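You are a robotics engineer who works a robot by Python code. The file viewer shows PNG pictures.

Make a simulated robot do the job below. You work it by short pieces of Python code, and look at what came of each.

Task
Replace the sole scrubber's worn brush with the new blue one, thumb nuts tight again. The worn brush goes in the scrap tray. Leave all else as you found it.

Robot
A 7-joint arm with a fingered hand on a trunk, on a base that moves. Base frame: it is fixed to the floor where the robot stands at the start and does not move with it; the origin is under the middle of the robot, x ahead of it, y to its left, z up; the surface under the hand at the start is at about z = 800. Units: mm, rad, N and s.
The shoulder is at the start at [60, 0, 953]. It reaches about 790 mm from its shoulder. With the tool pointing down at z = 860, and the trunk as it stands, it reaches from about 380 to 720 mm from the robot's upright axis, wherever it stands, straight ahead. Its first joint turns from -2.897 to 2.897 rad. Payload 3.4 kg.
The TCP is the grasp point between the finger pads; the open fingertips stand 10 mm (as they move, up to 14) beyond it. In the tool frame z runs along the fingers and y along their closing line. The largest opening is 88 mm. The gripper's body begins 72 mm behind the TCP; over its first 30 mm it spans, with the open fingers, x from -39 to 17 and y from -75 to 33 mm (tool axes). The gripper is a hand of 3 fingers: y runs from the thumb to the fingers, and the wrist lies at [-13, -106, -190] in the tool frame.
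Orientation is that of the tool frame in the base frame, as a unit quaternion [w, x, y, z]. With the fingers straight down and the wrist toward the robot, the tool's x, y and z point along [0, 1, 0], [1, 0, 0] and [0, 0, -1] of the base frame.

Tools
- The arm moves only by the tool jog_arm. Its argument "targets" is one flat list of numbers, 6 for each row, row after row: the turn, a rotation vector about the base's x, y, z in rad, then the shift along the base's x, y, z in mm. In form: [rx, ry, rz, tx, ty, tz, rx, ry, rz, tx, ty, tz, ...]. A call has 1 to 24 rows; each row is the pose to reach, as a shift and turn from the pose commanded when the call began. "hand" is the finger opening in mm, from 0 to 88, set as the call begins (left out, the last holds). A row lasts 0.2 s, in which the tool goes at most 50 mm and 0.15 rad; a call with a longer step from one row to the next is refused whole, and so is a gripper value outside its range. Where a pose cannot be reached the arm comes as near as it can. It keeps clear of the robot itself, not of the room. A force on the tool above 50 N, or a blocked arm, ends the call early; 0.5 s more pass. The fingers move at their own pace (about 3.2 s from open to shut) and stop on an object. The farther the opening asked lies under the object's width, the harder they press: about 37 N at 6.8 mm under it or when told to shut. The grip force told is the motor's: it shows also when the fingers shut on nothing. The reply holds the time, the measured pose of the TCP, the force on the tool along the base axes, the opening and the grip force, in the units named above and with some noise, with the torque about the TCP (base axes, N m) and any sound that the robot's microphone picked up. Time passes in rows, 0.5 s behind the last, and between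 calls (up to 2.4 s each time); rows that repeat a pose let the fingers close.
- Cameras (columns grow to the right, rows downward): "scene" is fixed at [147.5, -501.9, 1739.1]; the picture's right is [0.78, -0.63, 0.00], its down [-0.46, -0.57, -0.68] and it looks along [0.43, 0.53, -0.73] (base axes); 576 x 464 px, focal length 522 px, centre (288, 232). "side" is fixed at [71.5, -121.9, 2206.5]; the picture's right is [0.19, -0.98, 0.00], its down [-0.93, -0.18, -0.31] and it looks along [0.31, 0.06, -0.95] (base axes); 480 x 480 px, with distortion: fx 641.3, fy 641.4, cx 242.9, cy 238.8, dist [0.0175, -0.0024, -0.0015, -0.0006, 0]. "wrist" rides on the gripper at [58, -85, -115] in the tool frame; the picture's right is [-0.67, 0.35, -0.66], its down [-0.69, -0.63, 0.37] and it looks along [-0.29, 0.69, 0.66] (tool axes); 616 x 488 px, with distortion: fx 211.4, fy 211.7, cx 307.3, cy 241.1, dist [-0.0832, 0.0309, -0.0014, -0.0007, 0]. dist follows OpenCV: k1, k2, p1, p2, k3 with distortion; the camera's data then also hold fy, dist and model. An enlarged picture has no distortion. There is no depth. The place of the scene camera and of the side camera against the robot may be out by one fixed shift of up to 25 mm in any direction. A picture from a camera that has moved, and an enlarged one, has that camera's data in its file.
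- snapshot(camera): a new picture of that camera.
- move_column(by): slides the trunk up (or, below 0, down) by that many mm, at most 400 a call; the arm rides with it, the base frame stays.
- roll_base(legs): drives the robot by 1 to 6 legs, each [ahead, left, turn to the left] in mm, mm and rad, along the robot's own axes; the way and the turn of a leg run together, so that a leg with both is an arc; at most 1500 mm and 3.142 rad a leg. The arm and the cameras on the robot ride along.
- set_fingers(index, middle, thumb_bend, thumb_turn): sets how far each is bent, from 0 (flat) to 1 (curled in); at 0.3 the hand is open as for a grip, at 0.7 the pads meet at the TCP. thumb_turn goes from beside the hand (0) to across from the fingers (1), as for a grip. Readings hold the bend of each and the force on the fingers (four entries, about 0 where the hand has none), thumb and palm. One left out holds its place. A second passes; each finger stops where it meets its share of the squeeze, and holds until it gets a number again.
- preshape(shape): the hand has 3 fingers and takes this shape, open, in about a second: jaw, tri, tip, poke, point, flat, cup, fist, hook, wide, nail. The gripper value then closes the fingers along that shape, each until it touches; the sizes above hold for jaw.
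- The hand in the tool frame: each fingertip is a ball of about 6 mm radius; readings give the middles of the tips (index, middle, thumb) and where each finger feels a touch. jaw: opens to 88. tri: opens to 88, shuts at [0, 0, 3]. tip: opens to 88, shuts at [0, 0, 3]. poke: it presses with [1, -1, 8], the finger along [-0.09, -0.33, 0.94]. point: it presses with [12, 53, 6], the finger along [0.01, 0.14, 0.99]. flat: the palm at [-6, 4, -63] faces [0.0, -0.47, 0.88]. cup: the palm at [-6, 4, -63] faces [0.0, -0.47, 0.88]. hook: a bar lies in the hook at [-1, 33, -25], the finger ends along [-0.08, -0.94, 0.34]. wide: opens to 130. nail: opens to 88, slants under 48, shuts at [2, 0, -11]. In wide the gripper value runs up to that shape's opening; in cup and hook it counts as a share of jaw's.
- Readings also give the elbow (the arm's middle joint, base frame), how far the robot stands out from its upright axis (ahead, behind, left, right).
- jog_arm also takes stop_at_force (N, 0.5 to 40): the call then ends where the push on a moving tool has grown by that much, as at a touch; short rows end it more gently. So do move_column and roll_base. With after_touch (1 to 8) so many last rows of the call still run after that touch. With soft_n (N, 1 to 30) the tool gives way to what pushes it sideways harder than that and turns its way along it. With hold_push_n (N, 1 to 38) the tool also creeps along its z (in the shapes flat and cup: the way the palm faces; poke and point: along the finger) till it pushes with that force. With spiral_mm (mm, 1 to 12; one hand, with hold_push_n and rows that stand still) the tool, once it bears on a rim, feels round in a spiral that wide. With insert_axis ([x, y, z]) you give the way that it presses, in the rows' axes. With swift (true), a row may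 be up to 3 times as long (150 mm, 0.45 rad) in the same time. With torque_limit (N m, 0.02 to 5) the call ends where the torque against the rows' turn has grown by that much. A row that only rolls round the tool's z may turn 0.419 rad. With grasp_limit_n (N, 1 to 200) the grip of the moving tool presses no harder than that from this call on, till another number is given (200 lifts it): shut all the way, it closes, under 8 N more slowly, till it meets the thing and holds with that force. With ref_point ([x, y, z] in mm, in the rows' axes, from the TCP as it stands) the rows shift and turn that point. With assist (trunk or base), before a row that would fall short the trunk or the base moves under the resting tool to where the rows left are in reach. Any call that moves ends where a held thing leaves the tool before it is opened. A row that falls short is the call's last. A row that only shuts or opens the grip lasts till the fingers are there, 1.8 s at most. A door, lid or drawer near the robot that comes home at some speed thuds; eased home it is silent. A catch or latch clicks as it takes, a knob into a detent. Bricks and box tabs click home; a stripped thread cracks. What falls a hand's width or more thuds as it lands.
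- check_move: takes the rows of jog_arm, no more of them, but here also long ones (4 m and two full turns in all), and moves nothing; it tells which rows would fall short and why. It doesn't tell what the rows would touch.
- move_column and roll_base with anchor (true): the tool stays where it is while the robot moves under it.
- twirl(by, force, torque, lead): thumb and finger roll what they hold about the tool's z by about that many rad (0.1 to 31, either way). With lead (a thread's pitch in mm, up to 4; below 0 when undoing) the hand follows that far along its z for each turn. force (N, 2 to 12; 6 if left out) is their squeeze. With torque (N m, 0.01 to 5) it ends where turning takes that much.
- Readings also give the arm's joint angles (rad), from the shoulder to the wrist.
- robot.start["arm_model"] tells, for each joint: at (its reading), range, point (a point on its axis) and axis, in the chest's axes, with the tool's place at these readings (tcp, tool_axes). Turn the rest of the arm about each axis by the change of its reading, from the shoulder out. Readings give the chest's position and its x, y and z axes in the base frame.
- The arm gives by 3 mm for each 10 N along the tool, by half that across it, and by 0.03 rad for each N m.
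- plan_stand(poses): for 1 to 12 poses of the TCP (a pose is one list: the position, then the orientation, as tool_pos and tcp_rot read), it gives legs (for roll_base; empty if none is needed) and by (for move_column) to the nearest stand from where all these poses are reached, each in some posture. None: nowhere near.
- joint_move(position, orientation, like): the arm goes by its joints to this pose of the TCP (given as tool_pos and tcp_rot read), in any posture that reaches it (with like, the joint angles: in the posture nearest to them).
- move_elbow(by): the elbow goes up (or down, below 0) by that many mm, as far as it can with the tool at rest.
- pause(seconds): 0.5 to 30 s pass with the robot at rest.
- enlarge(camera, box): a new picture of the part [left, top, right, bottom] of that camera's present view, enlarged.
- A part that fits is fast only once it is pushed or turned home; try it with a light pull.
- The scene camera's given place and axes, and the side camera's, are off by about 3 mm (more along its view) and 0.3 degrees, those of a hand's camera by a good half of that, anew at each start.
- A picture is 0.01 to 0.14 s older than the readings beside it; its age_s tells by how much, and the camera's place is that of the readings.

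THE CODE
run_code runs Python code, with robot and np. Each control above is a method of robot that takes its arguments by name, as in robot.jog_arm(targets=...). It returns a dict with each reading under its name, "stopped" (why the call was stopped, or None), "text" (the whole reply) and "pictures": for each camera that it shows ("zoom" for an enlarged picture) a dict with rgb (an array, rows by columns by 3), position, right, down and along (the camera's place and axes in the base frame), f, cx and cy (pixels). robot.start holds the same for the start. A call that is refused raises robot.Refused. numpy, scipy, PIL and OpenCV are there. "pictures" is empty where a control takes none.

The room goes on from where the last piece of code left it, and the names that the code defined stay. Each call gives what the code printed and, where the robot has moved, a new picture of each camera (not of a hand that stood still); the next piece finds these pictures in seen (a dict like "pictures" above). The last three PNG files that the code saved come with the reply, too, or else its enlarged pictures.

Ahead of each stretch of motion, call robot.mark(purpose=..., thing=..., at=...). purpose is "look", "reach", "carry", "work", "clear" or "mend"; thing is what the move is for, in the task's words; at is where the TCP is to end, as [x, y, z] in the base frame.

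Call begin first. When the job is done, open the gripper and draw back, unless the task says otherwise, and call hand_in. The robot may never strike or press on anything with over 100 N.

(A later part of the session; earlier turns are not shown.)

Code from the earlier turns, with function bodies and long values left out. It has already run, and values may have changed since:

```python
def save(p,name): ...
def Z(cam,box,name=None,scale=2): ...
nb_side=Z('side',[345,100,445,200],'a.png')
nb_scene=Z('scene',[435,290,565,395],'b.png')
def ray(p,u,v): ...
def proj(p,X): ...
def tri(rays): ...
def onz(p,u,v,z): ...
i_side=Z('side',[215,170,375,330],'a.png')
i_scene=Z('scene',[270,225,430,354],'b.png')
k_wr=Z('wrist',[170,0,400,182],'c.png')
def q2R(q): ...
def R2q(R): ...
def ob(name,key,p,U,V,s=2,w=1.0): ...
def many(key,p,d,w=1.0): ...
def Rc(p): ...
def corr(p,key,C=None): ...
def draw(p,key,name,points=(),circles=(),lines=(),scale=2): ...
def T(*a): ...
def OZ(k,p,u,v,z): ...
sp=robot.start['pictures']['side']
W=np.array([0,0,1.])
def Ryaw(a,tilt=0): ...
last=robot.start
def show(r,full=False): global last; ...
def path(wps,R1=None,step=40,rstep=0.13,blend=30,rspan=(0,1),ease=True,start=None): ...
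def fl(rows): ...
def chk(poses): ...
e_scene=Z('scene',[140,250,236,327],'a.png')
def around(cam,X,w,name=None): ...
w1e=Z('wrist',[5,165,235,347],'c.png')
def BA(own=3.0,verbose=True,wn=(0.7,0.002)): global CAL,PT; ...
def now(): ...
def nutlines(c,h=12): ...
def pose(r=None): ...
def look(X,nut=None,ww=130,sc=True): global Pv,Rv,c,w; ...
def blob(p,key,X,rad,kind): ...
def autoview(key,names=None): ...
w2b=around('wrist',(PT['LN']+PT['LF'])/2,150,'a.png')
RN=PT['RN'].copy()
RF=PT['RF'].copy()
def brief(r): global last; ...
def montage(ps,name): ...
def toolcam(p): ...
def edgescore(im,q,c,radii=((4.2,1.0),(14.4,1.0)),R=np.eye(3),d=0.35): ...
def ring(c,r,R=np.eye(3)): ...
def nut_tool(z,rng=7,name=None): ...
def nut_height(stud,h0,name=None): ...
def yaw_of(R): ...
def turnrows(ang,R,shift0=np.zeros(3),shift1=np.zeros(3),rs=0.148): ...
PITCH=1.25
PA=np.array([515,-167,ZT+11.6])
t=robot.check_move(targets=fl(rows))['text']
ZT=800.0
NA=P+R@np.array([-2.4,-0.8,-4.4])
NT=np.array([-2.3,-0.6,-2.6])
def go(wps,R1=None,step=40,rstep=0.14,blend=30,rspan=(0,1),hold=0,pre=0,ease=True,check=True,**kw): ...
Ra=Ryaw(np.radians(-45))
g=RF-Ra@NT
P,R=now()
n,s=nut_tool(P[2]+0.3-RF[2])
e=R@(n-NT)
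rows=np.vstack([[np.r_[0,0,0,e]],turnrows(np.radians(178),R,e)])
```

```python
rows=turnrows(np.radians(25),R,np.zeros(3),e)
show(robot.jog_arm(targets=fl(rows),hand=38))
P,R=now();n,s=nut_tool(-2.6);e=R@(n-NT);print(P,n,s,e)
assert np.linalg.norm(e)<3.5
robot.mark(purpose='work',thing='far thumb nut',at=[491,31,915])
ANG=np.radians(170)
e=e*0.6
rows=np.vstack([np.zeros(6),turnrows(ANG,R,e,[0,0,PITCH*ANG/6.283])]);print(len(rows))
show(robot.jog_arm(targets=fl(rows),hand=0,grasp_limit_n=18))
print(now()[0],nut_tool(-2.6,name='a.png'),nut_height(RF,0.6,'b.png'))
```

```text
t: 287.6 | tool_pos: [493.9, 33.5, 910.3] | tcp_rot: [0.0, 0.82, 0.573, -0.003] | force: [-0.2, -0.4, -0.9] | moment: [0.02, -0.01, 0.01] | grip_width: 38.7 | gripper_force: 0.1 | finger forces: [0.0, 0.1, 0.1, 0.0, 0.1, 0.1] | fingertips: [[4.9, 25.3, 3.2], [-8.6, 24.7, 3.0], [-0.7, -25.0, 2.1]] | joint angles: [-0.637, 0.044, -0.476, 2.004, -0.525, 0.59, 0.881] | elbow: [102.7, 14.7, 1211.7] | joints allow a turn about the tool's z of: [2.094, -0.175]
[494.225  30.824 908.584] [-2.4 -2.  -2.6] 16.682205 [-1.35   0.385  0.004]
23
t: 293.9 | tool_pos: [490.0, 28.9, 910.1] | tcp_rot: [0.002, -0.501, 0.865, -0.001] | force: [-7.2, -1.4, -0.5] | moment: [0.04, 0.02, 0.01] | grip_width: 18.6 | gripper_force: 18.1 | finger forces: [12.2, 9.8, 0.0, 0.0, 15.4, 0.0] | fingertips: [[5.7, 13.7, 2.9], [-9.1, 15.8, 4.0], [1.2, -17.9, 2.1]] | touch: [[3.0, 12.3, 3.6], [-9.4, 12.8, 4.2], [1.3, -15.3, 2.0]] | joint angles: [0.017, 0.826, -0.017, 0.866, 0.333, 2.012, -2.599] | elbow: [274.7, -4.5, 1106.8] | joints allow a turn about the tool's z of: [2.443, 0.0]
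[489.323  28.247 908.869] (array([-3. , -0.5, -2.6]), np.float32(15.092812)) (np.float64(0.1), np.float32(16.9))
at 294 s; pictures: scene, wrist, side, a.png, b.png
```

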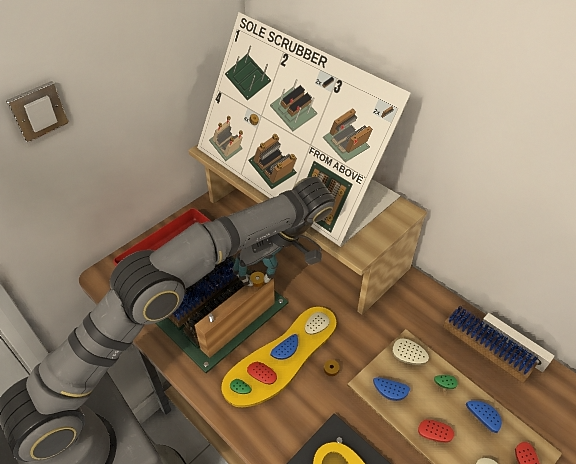

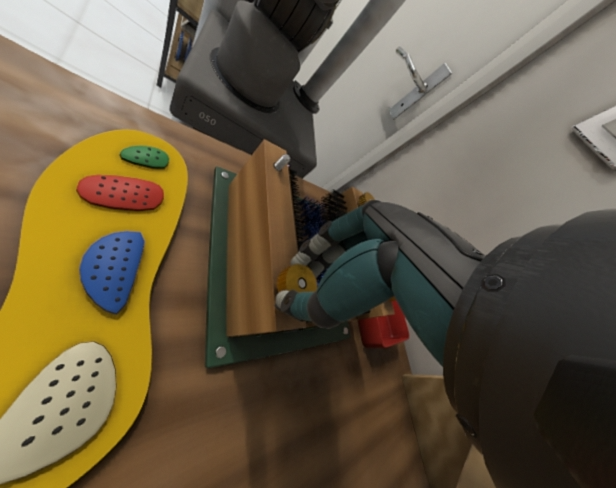

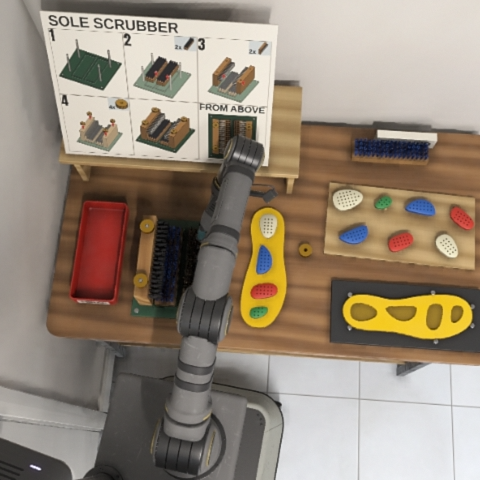

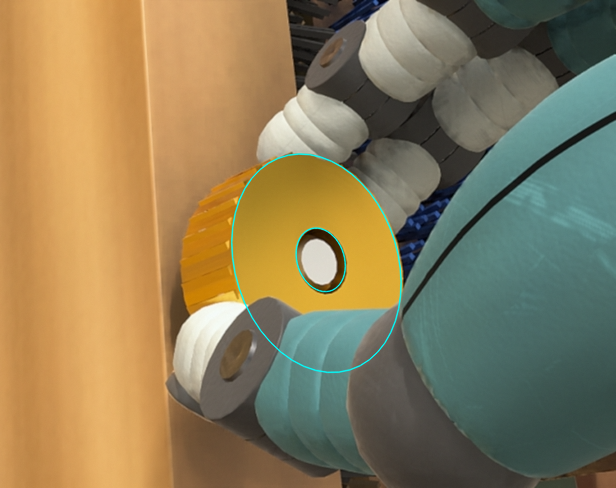

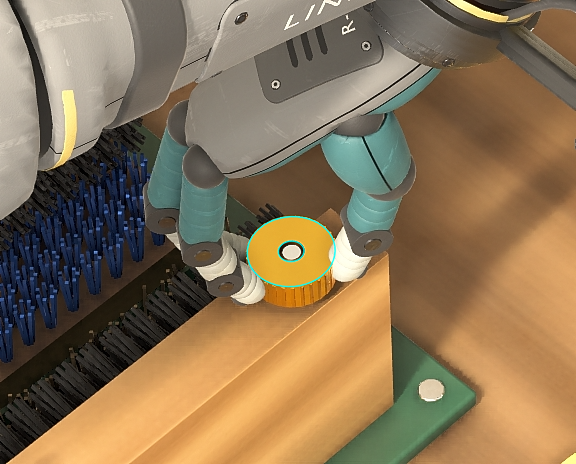

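```python
def short(r):
    global last;last=r
    extra=[l for l in r['text'].split('\n') if l.startswith(('stopped','sound','heard','micro','note')) or 'sound' in l]
    print('  t',r['t'],'pos',r['tool_pos'],'yaw',round(yaw_of(q2R(r['tcp_rot']))),'F',r['force'],'M',r['moment'],'w',r['grip_width'],'g',r['gripper_force'],extra);return r
def stroke(y0,y1,stud,h,grip=8,dz=0,**kw):
    # open and swing to y0, then grip and turn to y1 (degrees)
    P,R=now();a=np.radians(y0-yaw_of(R))
    if abs(a)>.05:
        r=short(robot.jog_arm(targets=fl(np.vstack([np.zeros(6),turnrows(a,R,np.zeros(3),[0,0,dz])])),hand=38))
        assert not r['stopped']
    P,R=now();zt=(P[2]+last['tool_pos'][2]-1)/2-(stud[2]+h)
    n,s=nut_tool(NT[2],rng=5);e=R@(n-NT);e[2]=0;print(' centre err',e.round(1),'score',round(s,1),'nut top in tool',round(zt,1))
    assert np.linalg.norm(e)<4 and s>11
    a=np.radians(y1-yaw_of(R))
    return short(robot.jog_arm(targets=fl(np.vstack([np.zeros(6),turnrows(a,R,e*0.35,[0,0,PITCH*a/6.283])])),hand=0,grasp_limit_n=grip,**kw))
h=0.6
for i in range(3):
    r=stroke(-25,140,RF,h);h+=0.57;print(i,'expected',round(h,2),'seen',nut_height(RF,h,'b.png'))
    if r['stopped']: break
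nut_tool(-2.6,name='a.png')
```

```text
t 300.8 pos [491.3, 32.7, 911.0] yaw -25 F [-0.3, 0.2, 1.1] M [0.0, -0.02, -0.01] w 37.9 g 0.0 []
 centre err [0.5 0.8 0. ] score 17.1 nut top in tool -1.8
  t 306.6 pos [488.6, 30.0, 913.4] yaw 140 F [-2.4, 0.1, -0.2] M [-0.02, -0.01, -0.04] w 21.3 g 8.0 []
0 expected 1.17 seen (np.float64(0.97), np.float32(16.6))
  t 312.4 pos [492.4, 33.0, 913.0] yaw -25 F [-0.1, -0.2, 0.2] M [-0.01, 0.02, 0.02] w 36.8 g 0.0 []
 centre err [-1.   1.1  0. ] score 17.0 nut top in tool -1.9
  t 318.2 pos [489.0, 28.3, 913.1] yaw 140 F [-1.7, -1.5, 0.6] M [-0.01, 0.0, -0.03] w 22.0 g 7.9 []
1 expected 1.74 seen (np.float64(1.39), np.float32(16.5))
  t 324.1 pos [493.3, 34.0, 912.8] yaw -25 F [-0.1, -0.4, 0.0] M [-0.03, 0.01, 0.01] w 36.9 g 0.1 []
 centre err [ 0.2 -0.6  0. ] score 16.8 nut top in tool -2.1
  t 329.9 pos [488.6, 29.0, 912.8] yaw 140 F [-3.2, -2.9, -1.1] M [0.02, 0.01, -0.06] w 21.5 g 7.6 []
2 expected 2.31 seen (np.float64(1.86), np.float32(16.7))
at 330 s; pictures: scene, wrist, side, b.png, a.png
```

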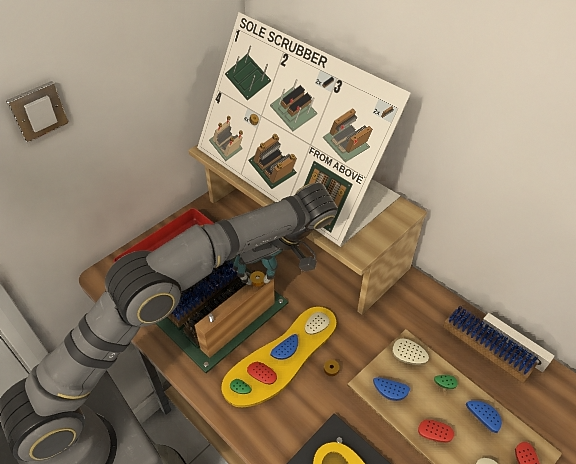

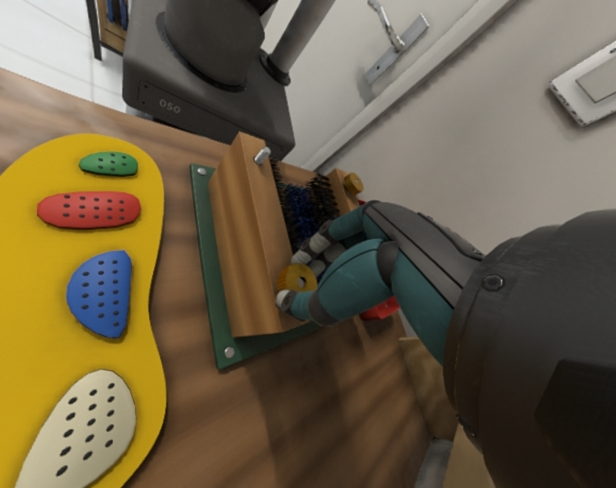

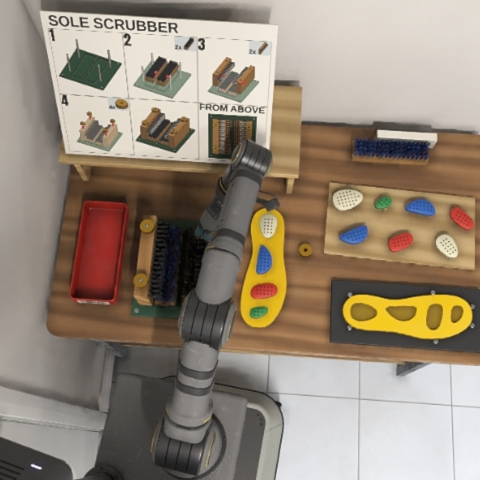

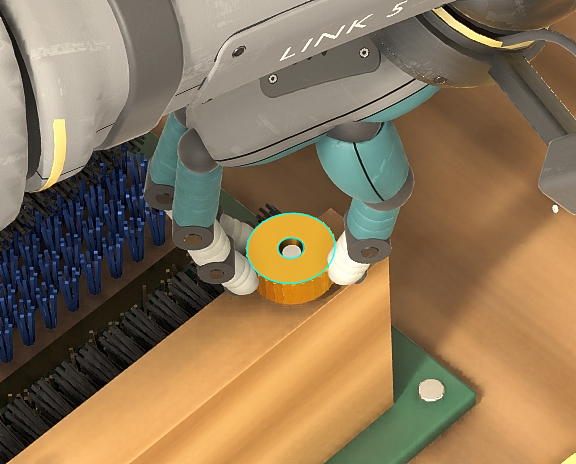

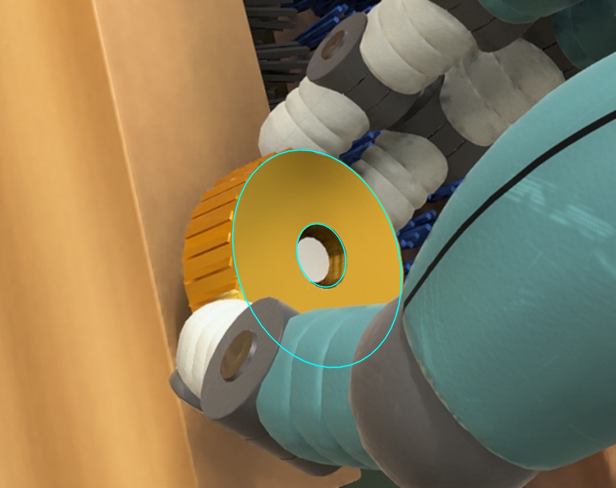

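```python
for i in range(5):
    r=stroke(-25,140,RF,h,dz=-0.3 if i<2 else 0);h+=0.57;print(i,'expected',round(h,2),'seen',nut_height(RF,h,'b.png'))
    if r['stopped']: break
print(nut_tool(-2.6,name='a.png'))
```

```text
t 336.4 pos [492.4, 33.0, 913.2] yaw -25 F [-0.9, -0.4, 0.1] M [-0.01, -0.01, -0.03] w 35.8 g 0.1 []
 centre err [-0.7  0.4  0. ] score 16.7 nut top in tool -1.9
  t 342.3 pos [488.6, 29.2, 913.8] yaw 140 F [-1.3, -1.4, -0.8] M [-0.03, 0.02, -0.04] w 21.0 g 5.4 []
0 expected 2.88 seen (np.float64(2.43), np.float32(16.1))
  t 348.2 pos [492.5, 34.3, 912.7] yaw -25 F [-0.3, -0.2, -0.1] M [0.03, 0.02, 0.02] w 37.8 g 0.0 []
 centre err [0.4 0.2 0. ] score 16.3 nut top in tool -3.8
  t 354.1 pos [488.6, 29.3, 913.1] yaw 140 F [-1.2, 2.6, -1.7] M [0.01, 0.0, -0.04] w 23.2 g 8.3 []
1 expected 3.45 seen (np.float64(2.95), np.float32(15.6))
  t 360.0 pos [493.5, 33.6, 914.1] yaw -25 F [-0.3, -0.1, 0.3] M [0.0, -0.05, 0.02] w 37.4 g 0.0 []
 centre err [-0.9  0.1  0. ] score 16.5 nut top in tool -2.3
  t 365.8 pos [488.6, 29.5, 914.2] yaw 140 F [-1.6, -2.2, -0.1] M [-0.05, 0.01, 0.0] w 19.2 g 8.2 []
2 expected 4.02 seen (np.float64(3.57), np.float32(16.2))
  t 372.0 pos [492.4, 33.4, 914.4] yaw -25 F [-0.2, -0.6, 0.1] M [-0.01, 0.0, -0.03] w 36.3 g 0.1 []
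 centre err [-0.  -0.3  0. ] score 16.6 nut top in tool -3.6
  t 377.8 pos [488.3, 29.3, 915.2] yaw 140 F [-1.0, -1.5, -0.2] M [0.04, 0.01, -0.03] w 20.3 g 7.9 []
3 expected 4.59 seen (np.float64(4.19), np.float32(16.2))
  t 383.9 pos [492.4, 32.6, 915.0] yaw -25 F [0.5, 0.2, -0.2] M [0.02, -0.02, 0.01] w 36.4 g 0.1 []
 centre err [ 0.1 -0.   0. ] score 16.3 nut top in tool -3.0
  t 389.9 pos [489.3, 28.9, 914.6] yaw 140 F [-1.4, -2.3, 0.8] M [-0.02, -0.02, 0.0] w 19.7 g 7.9 []
4 expected 5.16 seen (np.float64(5.26), np.float32(16.2))
(array([-4.1, -0.4, -2.6]), np.float32(14.465226))
at 390 s; pictures: scene, wrist, side, b.png, a.png
```

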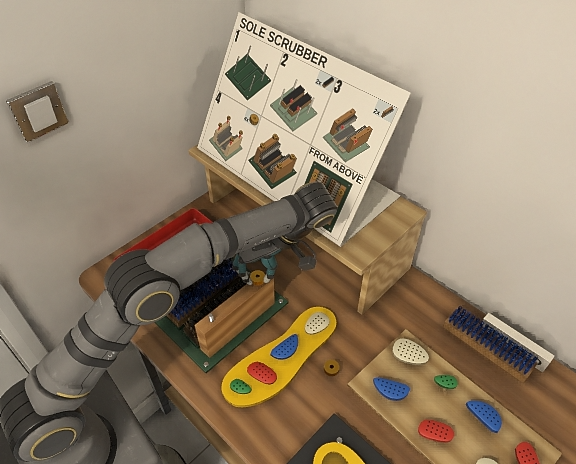

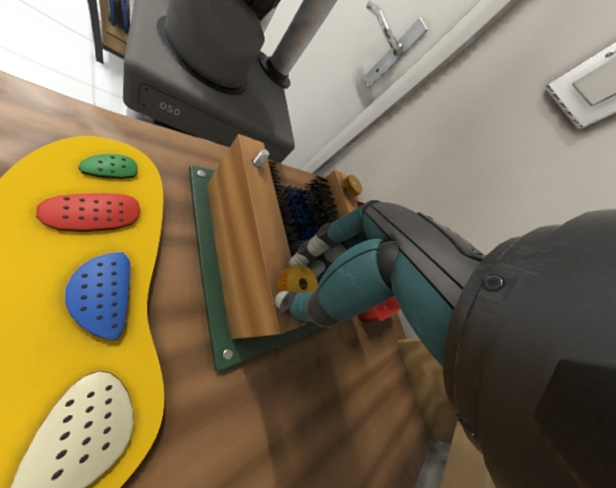

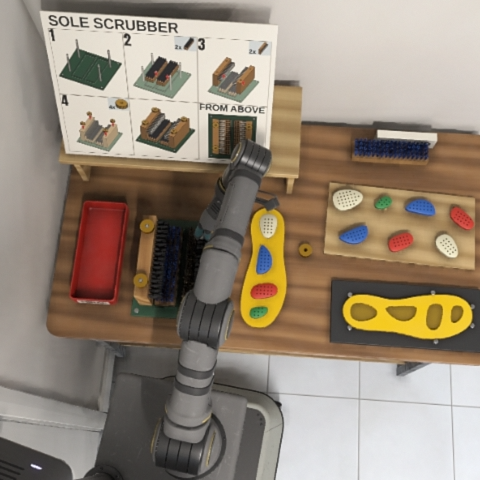

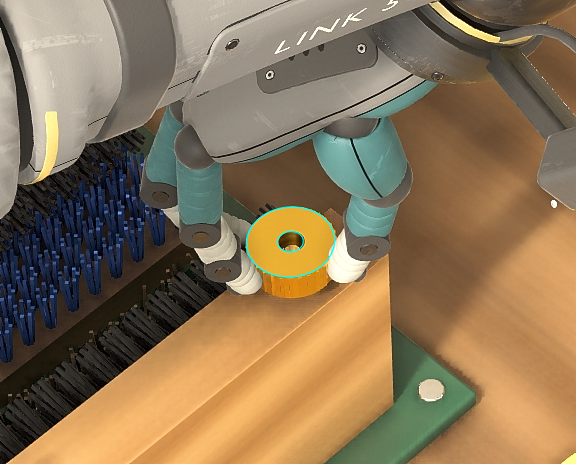

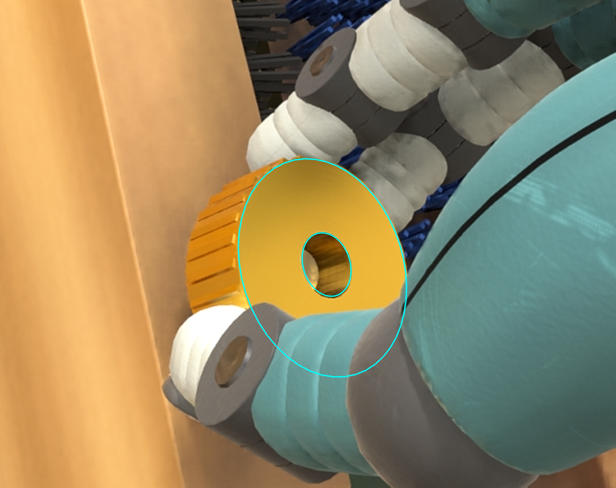

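```python
PB=np.array([574,-158,ZT+11.6])
robot.mark(purpose='carry',thing='far thumb nut',at=PB.round().tolist())
r=show(robot.jog_arm(targets=fl([[0,0,0,-0.3,-0.4,z] for z in (1.5,3,5,8,12,15)]),stop_at_force=3))
print(now()[0],nut_tool(-4,name='a.png'),nut_height(RF,20,'b.png'))
if not r['stopped'] and 17<r['grip_width']<27:
    P,R=now()
    go([P+[0,0,14],[505,-60,948],[535,-155,905],PB+[0,0,42],PB+[0,0,7]],Ryaw(np.radians(10)),rstep=.148,blend=30,rspan=(0.0,.85))
    show(robot.jog_arm(targets=fl([[0,0,0,0,0,-z] for z in (2,4,5.5,7,8.5,10,11.5)]),stop_at_force=2))
    print(now()[0],nut_tool(-4.4,name='b.png'))
```

```text
t: 391.8 | tool_pos: [489.3, 30.4, 930.7] | tcp_rot: [0.001, -0.421, 0.907, -0.003] | force: [0.1, -0.4, -1.5] | moment: [-0.01, 0.04, 0.0] | grip_width: 17.7 | gripper_force: 5.5 | finger forces: [4.4, 1.5, 0.0, 0.0, 6.3, 0.0] | fingertips: [[4.4, 12.7, 3.4], [-8.7, 17.1, 3.6], [0.1, -20.2, 3.2]] | touch: [[2.6, 9.5, 3.8], [-9.6, 11.9, 3.0], [-1.1, -14.3, 2.7]] | joint angles: [0.033, 0.771, -0.047, 0.892, 0.429, 1.991, -2.442] | elbow: [266.4, -9.2, 1115.8] | joints allow a turn about the tool's z of: [2.269, 0.0]
[490.285  28.768 928.454] (array([-4.3, -2.6, -4. ]), np.float32(14.764851)) (np.float64(22.05), np.float32(8.8))
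t: 396.4 | tool_pos: [572.2, -157.8, 820.0] | tcp_rot: [0.001, 0.642, 0.767, -0.002] | force: [0.8, 0.1, -1.0] | moment: [-0.01, -0.02, 0.0] | grip_width: 19.6 | gripper_force: 5.9 | finger forces: [3.8, 1.5, 0.0, 0.0, 5.6, 0.0] | fingertips: [[6.1, 13.5, 4.0], [-9.5, 16.4, 2.6], [1.1, -18.6, 1.6]] | touch: [[3.1, 10.1, 3.3], [-8.9, 11.9, 2.4], [0.3, -14.7, 1.6]] | joint angles: [0.168, 0.613, -0.346, 1.559, 0.976, 0.649, -1.279] | elbow: [231.8, -42.0, 1146.5] | joints allow a turn about the tool's z of: [2.269, -1.222]
t: 398.2 | tool_pos: [573.1, -156.2, 813.8] | tcp_rot: [0.0, 0.642, 0.767, -0.003] | force: [-1.1, -0.1, -0.4] | moment: [-0.02, -0.01, -0.03] | grip_width: 19.7 | gripper_force: 5.9 | finger forces: [4.0, 1.9, 0.0, 0.1, 6.5, 0.0] | fingertips: [[5.1, 13.1, 3.8], [-9.0, 17.3, 2.7], [0.6, -19.8, 2.0]] | touch: [[3.2, 10.0, 4.1], [-9.2, 11.6, 3.2], [0.3, -15.3, 2.6]] | joint angles: [0.147, 0.628, -0.375, 1.562, 1.016, 0.653, -1.307] | elbow: [233.6, -39.9, 1141.0] | joints allow a turn about the tool's z of: [2.269, -1.222] | stopped in row 7: the force on the tool changed by as much as was asked; the commanded pose now lies on the row's line, as far along as the tool got
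[ 573.134 -158.039  812.591] (array([-4.9, -2.2, -4.4]), np.float32(15.134198))
at 398 s; pictures: scene, wrist, side, a.png, b.png
```

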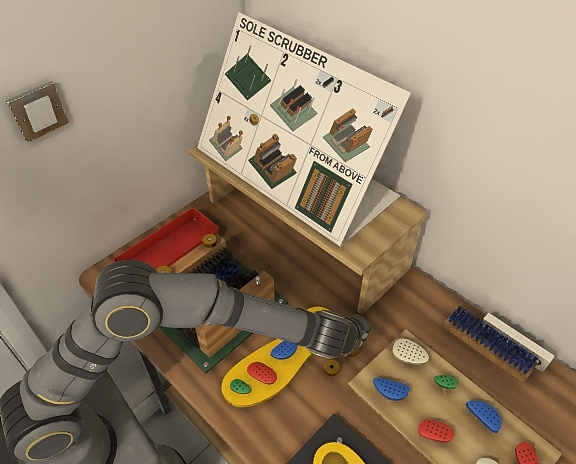

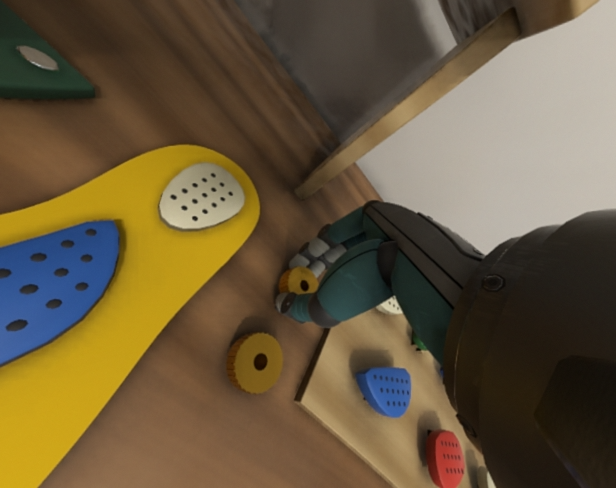

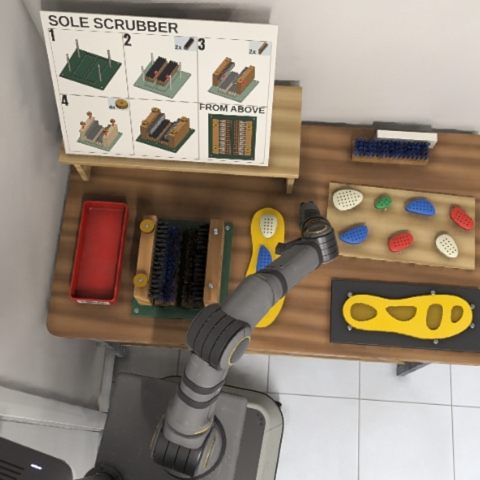

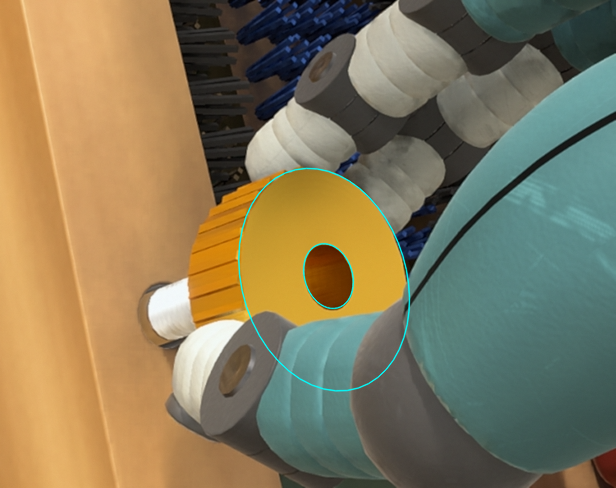

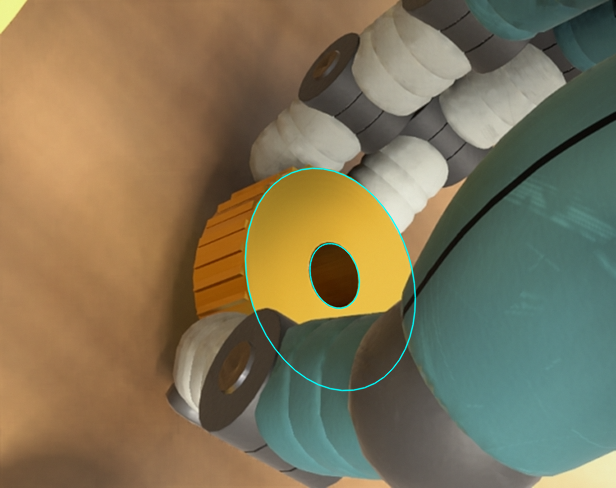

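```python
YAW=np.arctan2(*(PT['RF']+PT['LF']-PT['RN']-PT['LN'])[[1,0]]);print(np.degrees(YAW))
U=np.array([np.cos(YAW),np.sin(YAW),0]);V=np.array([-np.sin(YAW),np.cos(YAW),0])
C0=(PT['RF']+PT['LF']+PT['RN']+PT['LN'])/4;C0[2]=0;MS=np.stack([U,V,W],1)
def S(u,v,z): return C0+u*U+v*V+z*W
def Si(X): return (MS.T@(np.array(X)-C0)).round(1)
for n in ['RN','RF','LN','LF','blkNR','blkNL','blkFR','blkFL','blkNRb','blkNLb','LblkNR','LblkNL','LblkFR']: print(n,Si(PT[n]))
def boxl(lo,hi,O=None,M=None):
    O=C0 if O is None else O;M=MS if M is None else M
    f=lambda a,b,c:O+M@np.array([a,b,c],float)
    (a,b,c),(d,e,g)=lo,hi
    return [[f(a,b,z),f(d,b,z),f(d,e,z),f(a,e,z),f(a,b,z)] for z in (c,g)]+[[f(x,y,c),f(x,y,g)] for x in(a,d) for y in(b,e)]
def model():
    L=[]
    for s in(1,-1):
        L+=boxl((-89,s*59,807.5),(89,s*86.6,896))+boxl((-85,s*33,855),(85,s*59,887))+boxl((-89,s*9,807.5),(89,s*53,828))
    L+=boxl((-85,11,828),(85,51,850))
    return L
draw(e_scene,'scene','a.png',lines=model());draw(w1e,'w1','b.png',lines=model());draw(w2b,'w2','c.png',lines=model())
```

```text
7.244756989121626
RN [-60.2 -73.1 912.2]
RF [ 59.9 -73.1 912.1]
LN [-59.9  73.1 912.4]
LF [ 60.3  73.1 912.2]
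blkNR [-89.8 -86.9 896. ]
blkNL [-89.9 -59.4 896.2]
blkFR [ 89.4 -87.5 896.1]
blkFL [ 89.5 -59.6 896.1]
blkNRb [-90.  -86.8 808. ]
blkNLb [-89.5 -59.2 807.5]
LblkNR [-89.4  59.4 896.1]
LblkNL [-89.6  86.8 896.2]
LblkFR [ 90.   58.9 896. ]
at 398 s; pictures: a.png, b.png, c.png
```

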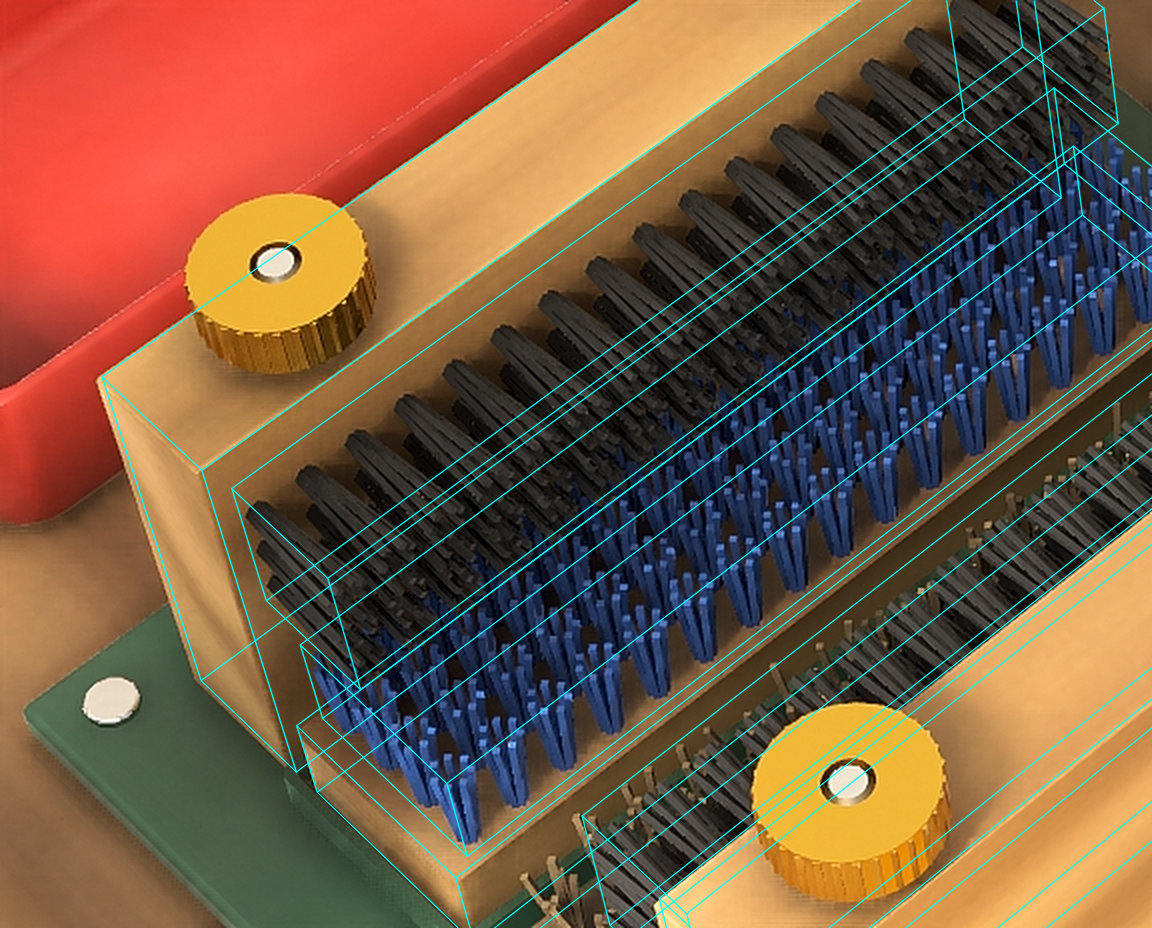

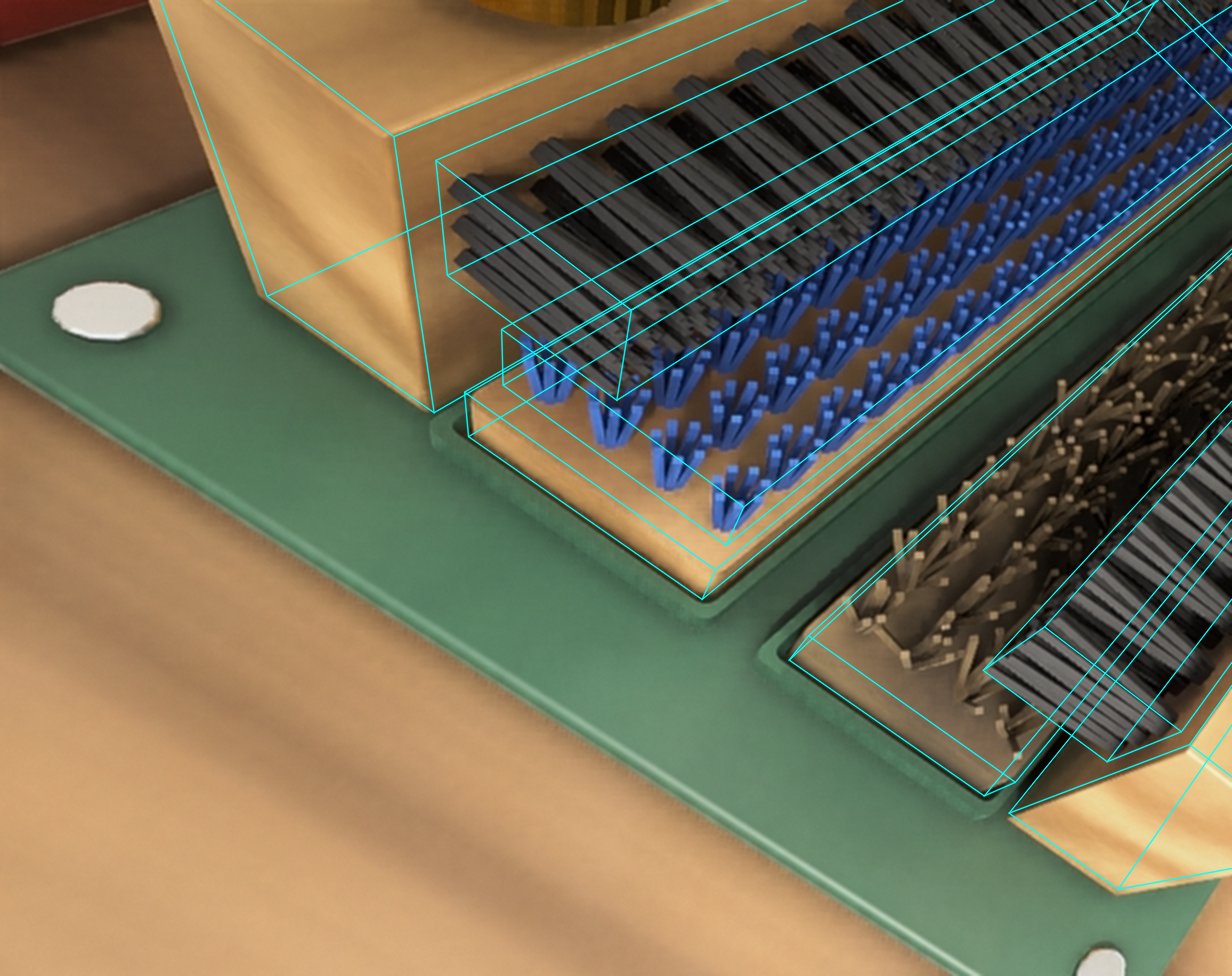

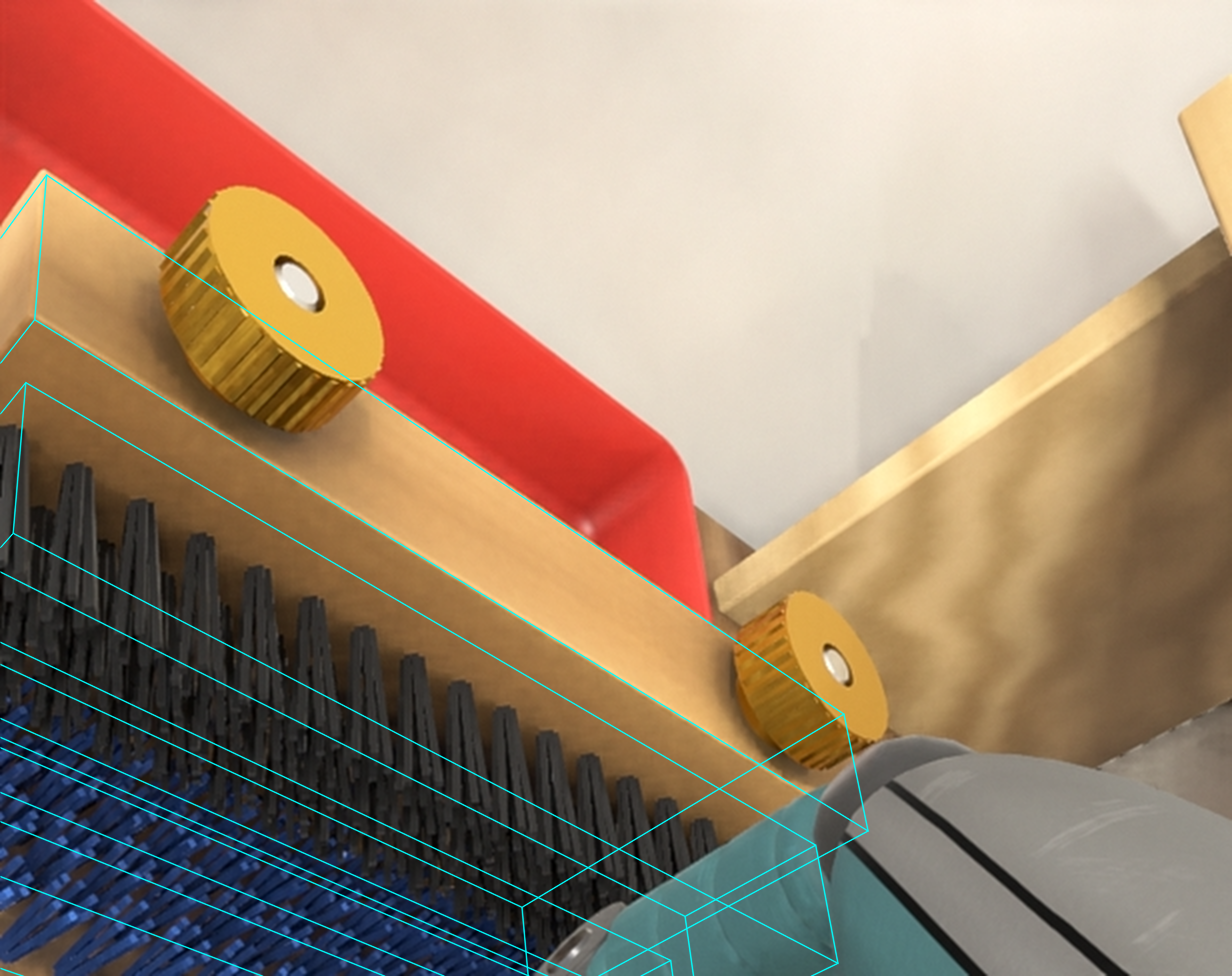

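```python
RL=Ryaw(YAW+np.pi/2);RF_=Ryaw(YAW);RR=Ryaw(YAW-np.pi/2)
for nm,k,p,u,v in [('sole',"side",i_side,428,680),('black',"side",i_side,703,660),('black',"side",i_side,693,950),('edge','side',sp,600,712)]: print(nm,Si(OZ(k,p,u,v,803)))
print('nutA',Si(NA))
GS=S(-1.0,-73.1,893.6)
PK=S(-66,-290,886);print(PK)
chk([([530,-150,900],Ryaw(.5)),(GS+[0,0,60],RL),(GS,RL),(GS+[0,0,118],RL),(S(-10,-150,1010),RL),(PK+[0,0,60],RL),(PK,RL)])
P,R=now()
robot.mark(purpose='reach',thing='right side brush',at=GS.round().tolist())
go([P+[0,0,45],[530,-150,905],[470,-60,960],GS+[0,0,62],GS+[0,0,20]],RL,pre=1,hand=44,rspan=(.2,.9))
Pv,Rv=now();print(Si(Pv))
tips=[(Pv+Rv@np.array(t),6) for t in last['fingertips']]
w=around('wrist',GS,230);draw(w,'wrist','a.png',circles=tips,lines=boxl((-89.7,-59.3,807.5),(89.7,-87,896)),points=[RN,RF])
c=around('scene',GS,110);draw(c,'scene','b.png',circles=tips)
d=around('side',GS,100);draw(d,'side','c.png',circles=tips)
```

```text
sole [ -18.9 -234.7  803. ]
black [  -4.5 -337.2  803. ]
black [-114.3 -336.   803. ]
edge [-178.9 -271.4  803. ]
nutA [  58.7 -274.3  815.9]
[ 393.623 -200.292  886.   ]
every row is in reach
fingertips at the last pose, as now bent (base frame): [[386.0, -188.0, 883.0], [400.0, -182.0, 884.0], [395.0, -219.0, 885.0]]
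t: 403.6 | tool_pos: [429.4, 24.9, 913.0] | tcp_rot: [0.003, -0.061, 0.998, -0.001] | force: [0.4, -0.3, 0.1] | moment: [0.01, -0.05, 0.0] | grip_width: 43.0 | gripper_force: 0.0 | finger forces: [0.1, 0.1, 0.1, 0.0, 0.0, 0.1] | fingertips: [[5.6, 27.9, 3.8], [-8.3, 28.0, 3.0], [-0.1, -29.1, 3.4]] | joint angles: [0.068, 0.272, -0.154, 1.702, 0.649, 1.447, -2.091] | elbow: [161.7, -13.7, 1195.1] | joints allow a turn about the tool's z of: [4.363, -1.396]
[ -2.  -71.9 911.5]
at 404 s; pictures: scene, wrist, side, a.png, b.png, c.png
```

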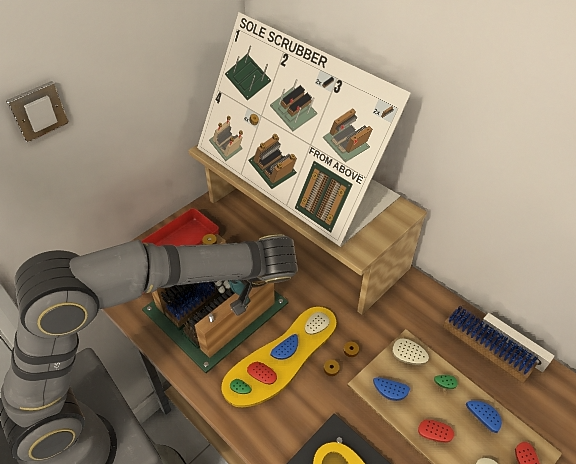

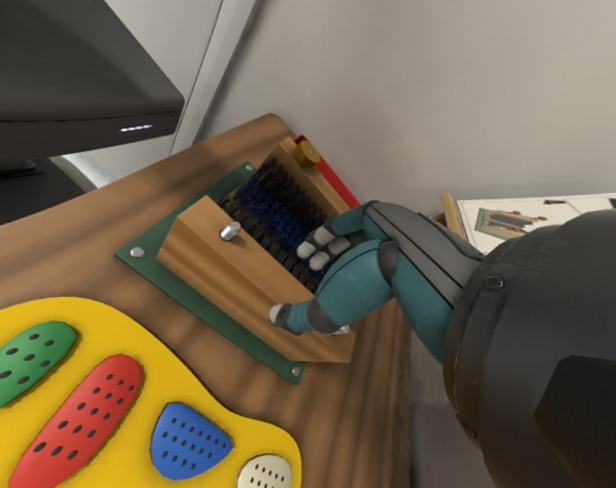

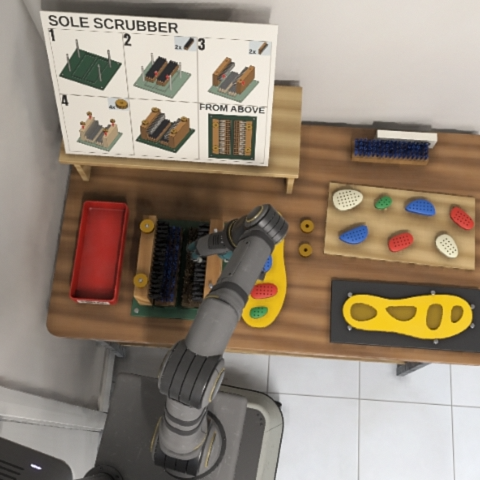

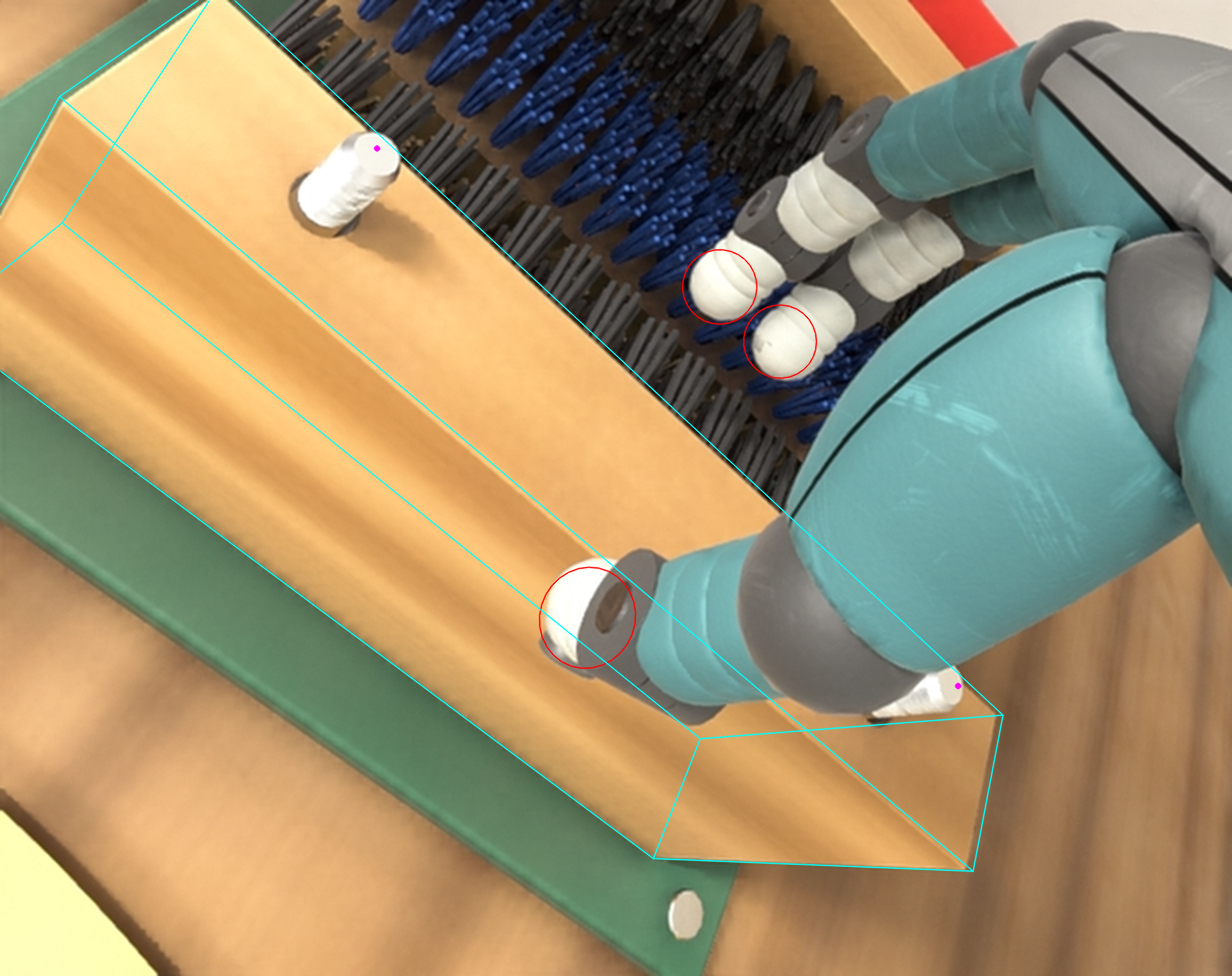

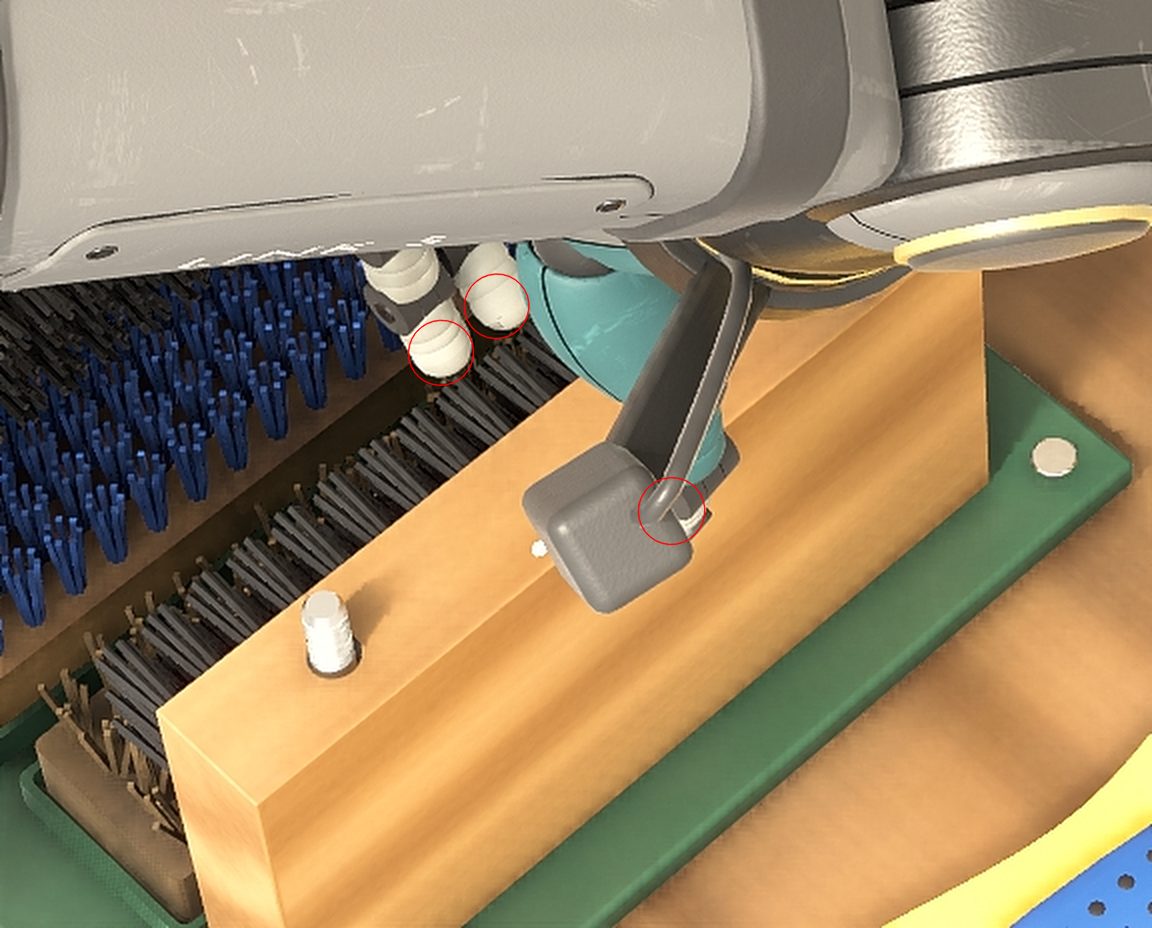

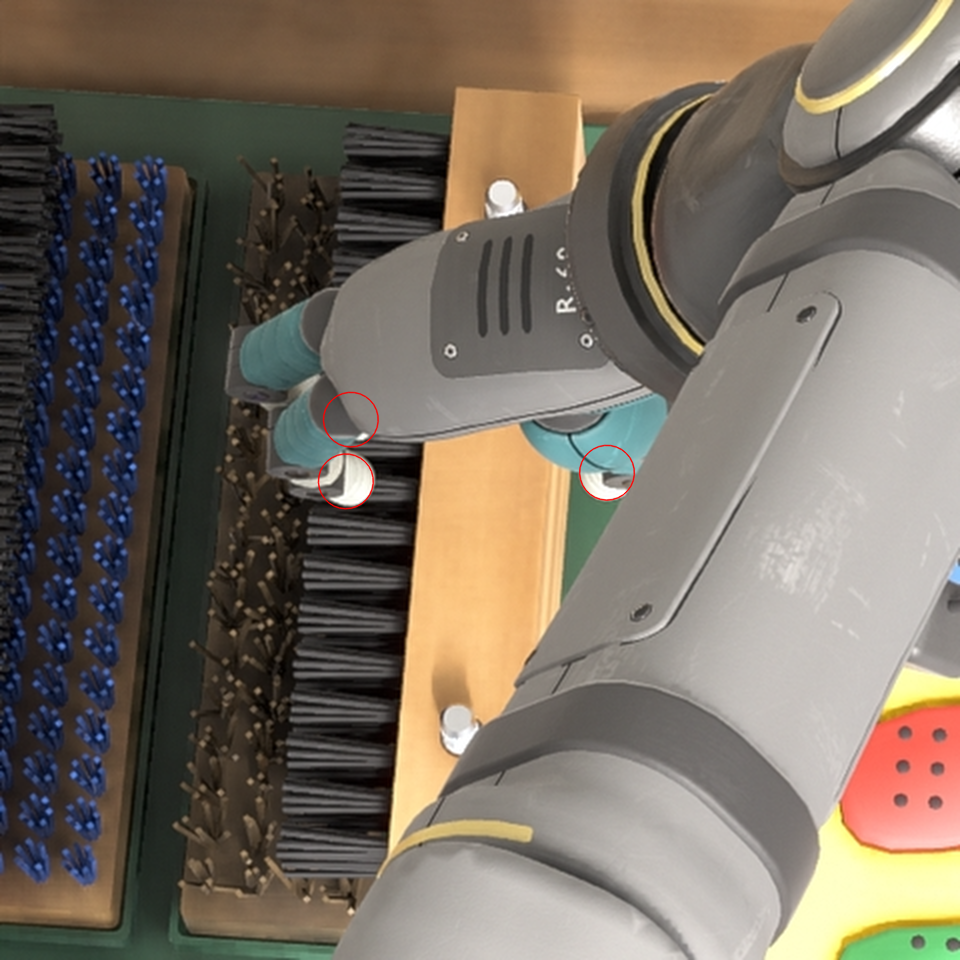

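```python
d=0.5*U-0.7*V
r=show(robot.jog_arm(targets=fl([np.r_[0,0,0,d+[0,0,-z]] for z in (5,10,14,16.5,18,19.2)]),stop_at_force=2.5,hand=36))
print(Si(now()[0]))
up=0.6 if r['stopped'] else 0
show(robot.jog_arm(targets=fl([[0,0,0,0,0,up]]*(4 if up else 2)),hand=0,grasp_limit_n=22))
Pv,Rv=now();print(Si(Pv))
tips=[(Pv+Rv@np.array(t),6) for t in last['fingertips']]
wg=Z('wrist',[130,180,390,386]);draw(wg,'wrist','a.png',circles=tips,lines=boxl((-89.7,-59.3,807.5),(89.7,-87,896)),points=[RN,RF])
```

```text
t: 405.2 | tool_pos: [430.1, 24.3, 895.7] | tcp_rot: [0.003, -0.061, 0.998, -0.001] | force: [0.5, 0.5, -1.6] | moment: [0.03, 0.0, -0.01] | grip_width: 36.1 | gripper_force: 0.0 | finger forces: [0.0, 0.1, 0.0, 0.0, 0.1, 0.0] | fingertips: [[4.9, 23.7, 4.2], [-9.0, 24.8, 2.2], [-0.1, -24.6, 2.9]] | joint angles: [0.072, 0.298, -0.15, 1.728, 0.656, 1.407, -2.122] | elbow: [166.1, -13.4, 1190.6] | joints allow a turn about the tool's z of: [1.396, -1.92]
[ -0.3 -73.2 894.3]
t: 406.6 | tool_pos: [429.7, 24.3, 895.2] | tcp_rot: [0.003, -0.061, 0.998, -0.001] | force: [-0.6, -0.9, -0.3] | mean force: [0.0, 0.38, 0.05] | moment: [0.01, 0.0, 0.0] | grip_width: 21.4 | gripper_force: 22.6 | finger forces: [13.9, 6.3, 0.0, 0.1, 20.1, 0.1] | fingertips: [[4.7, 17.6, 2.6], [-8.4, 17.3, 2.6], [0.0, -18.0, 2.4]] | touch: [[3.6, 14.6, 3.0], [-10.0, 14.4, 3.1], [-0.3, -14.2, 1.9]] | joint angles: [0.072, 0.298, -0.15, 1.73, 0.658, 1.405, -2.122] | elbow: [166.1, -13.4, 1190.6] | joints allow a turn about the tool's z of: [1.396, -1.92]
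[ -0.7 -73.1 893.8]
at 407 s; pictures: scene, wrist, side, a.png
```

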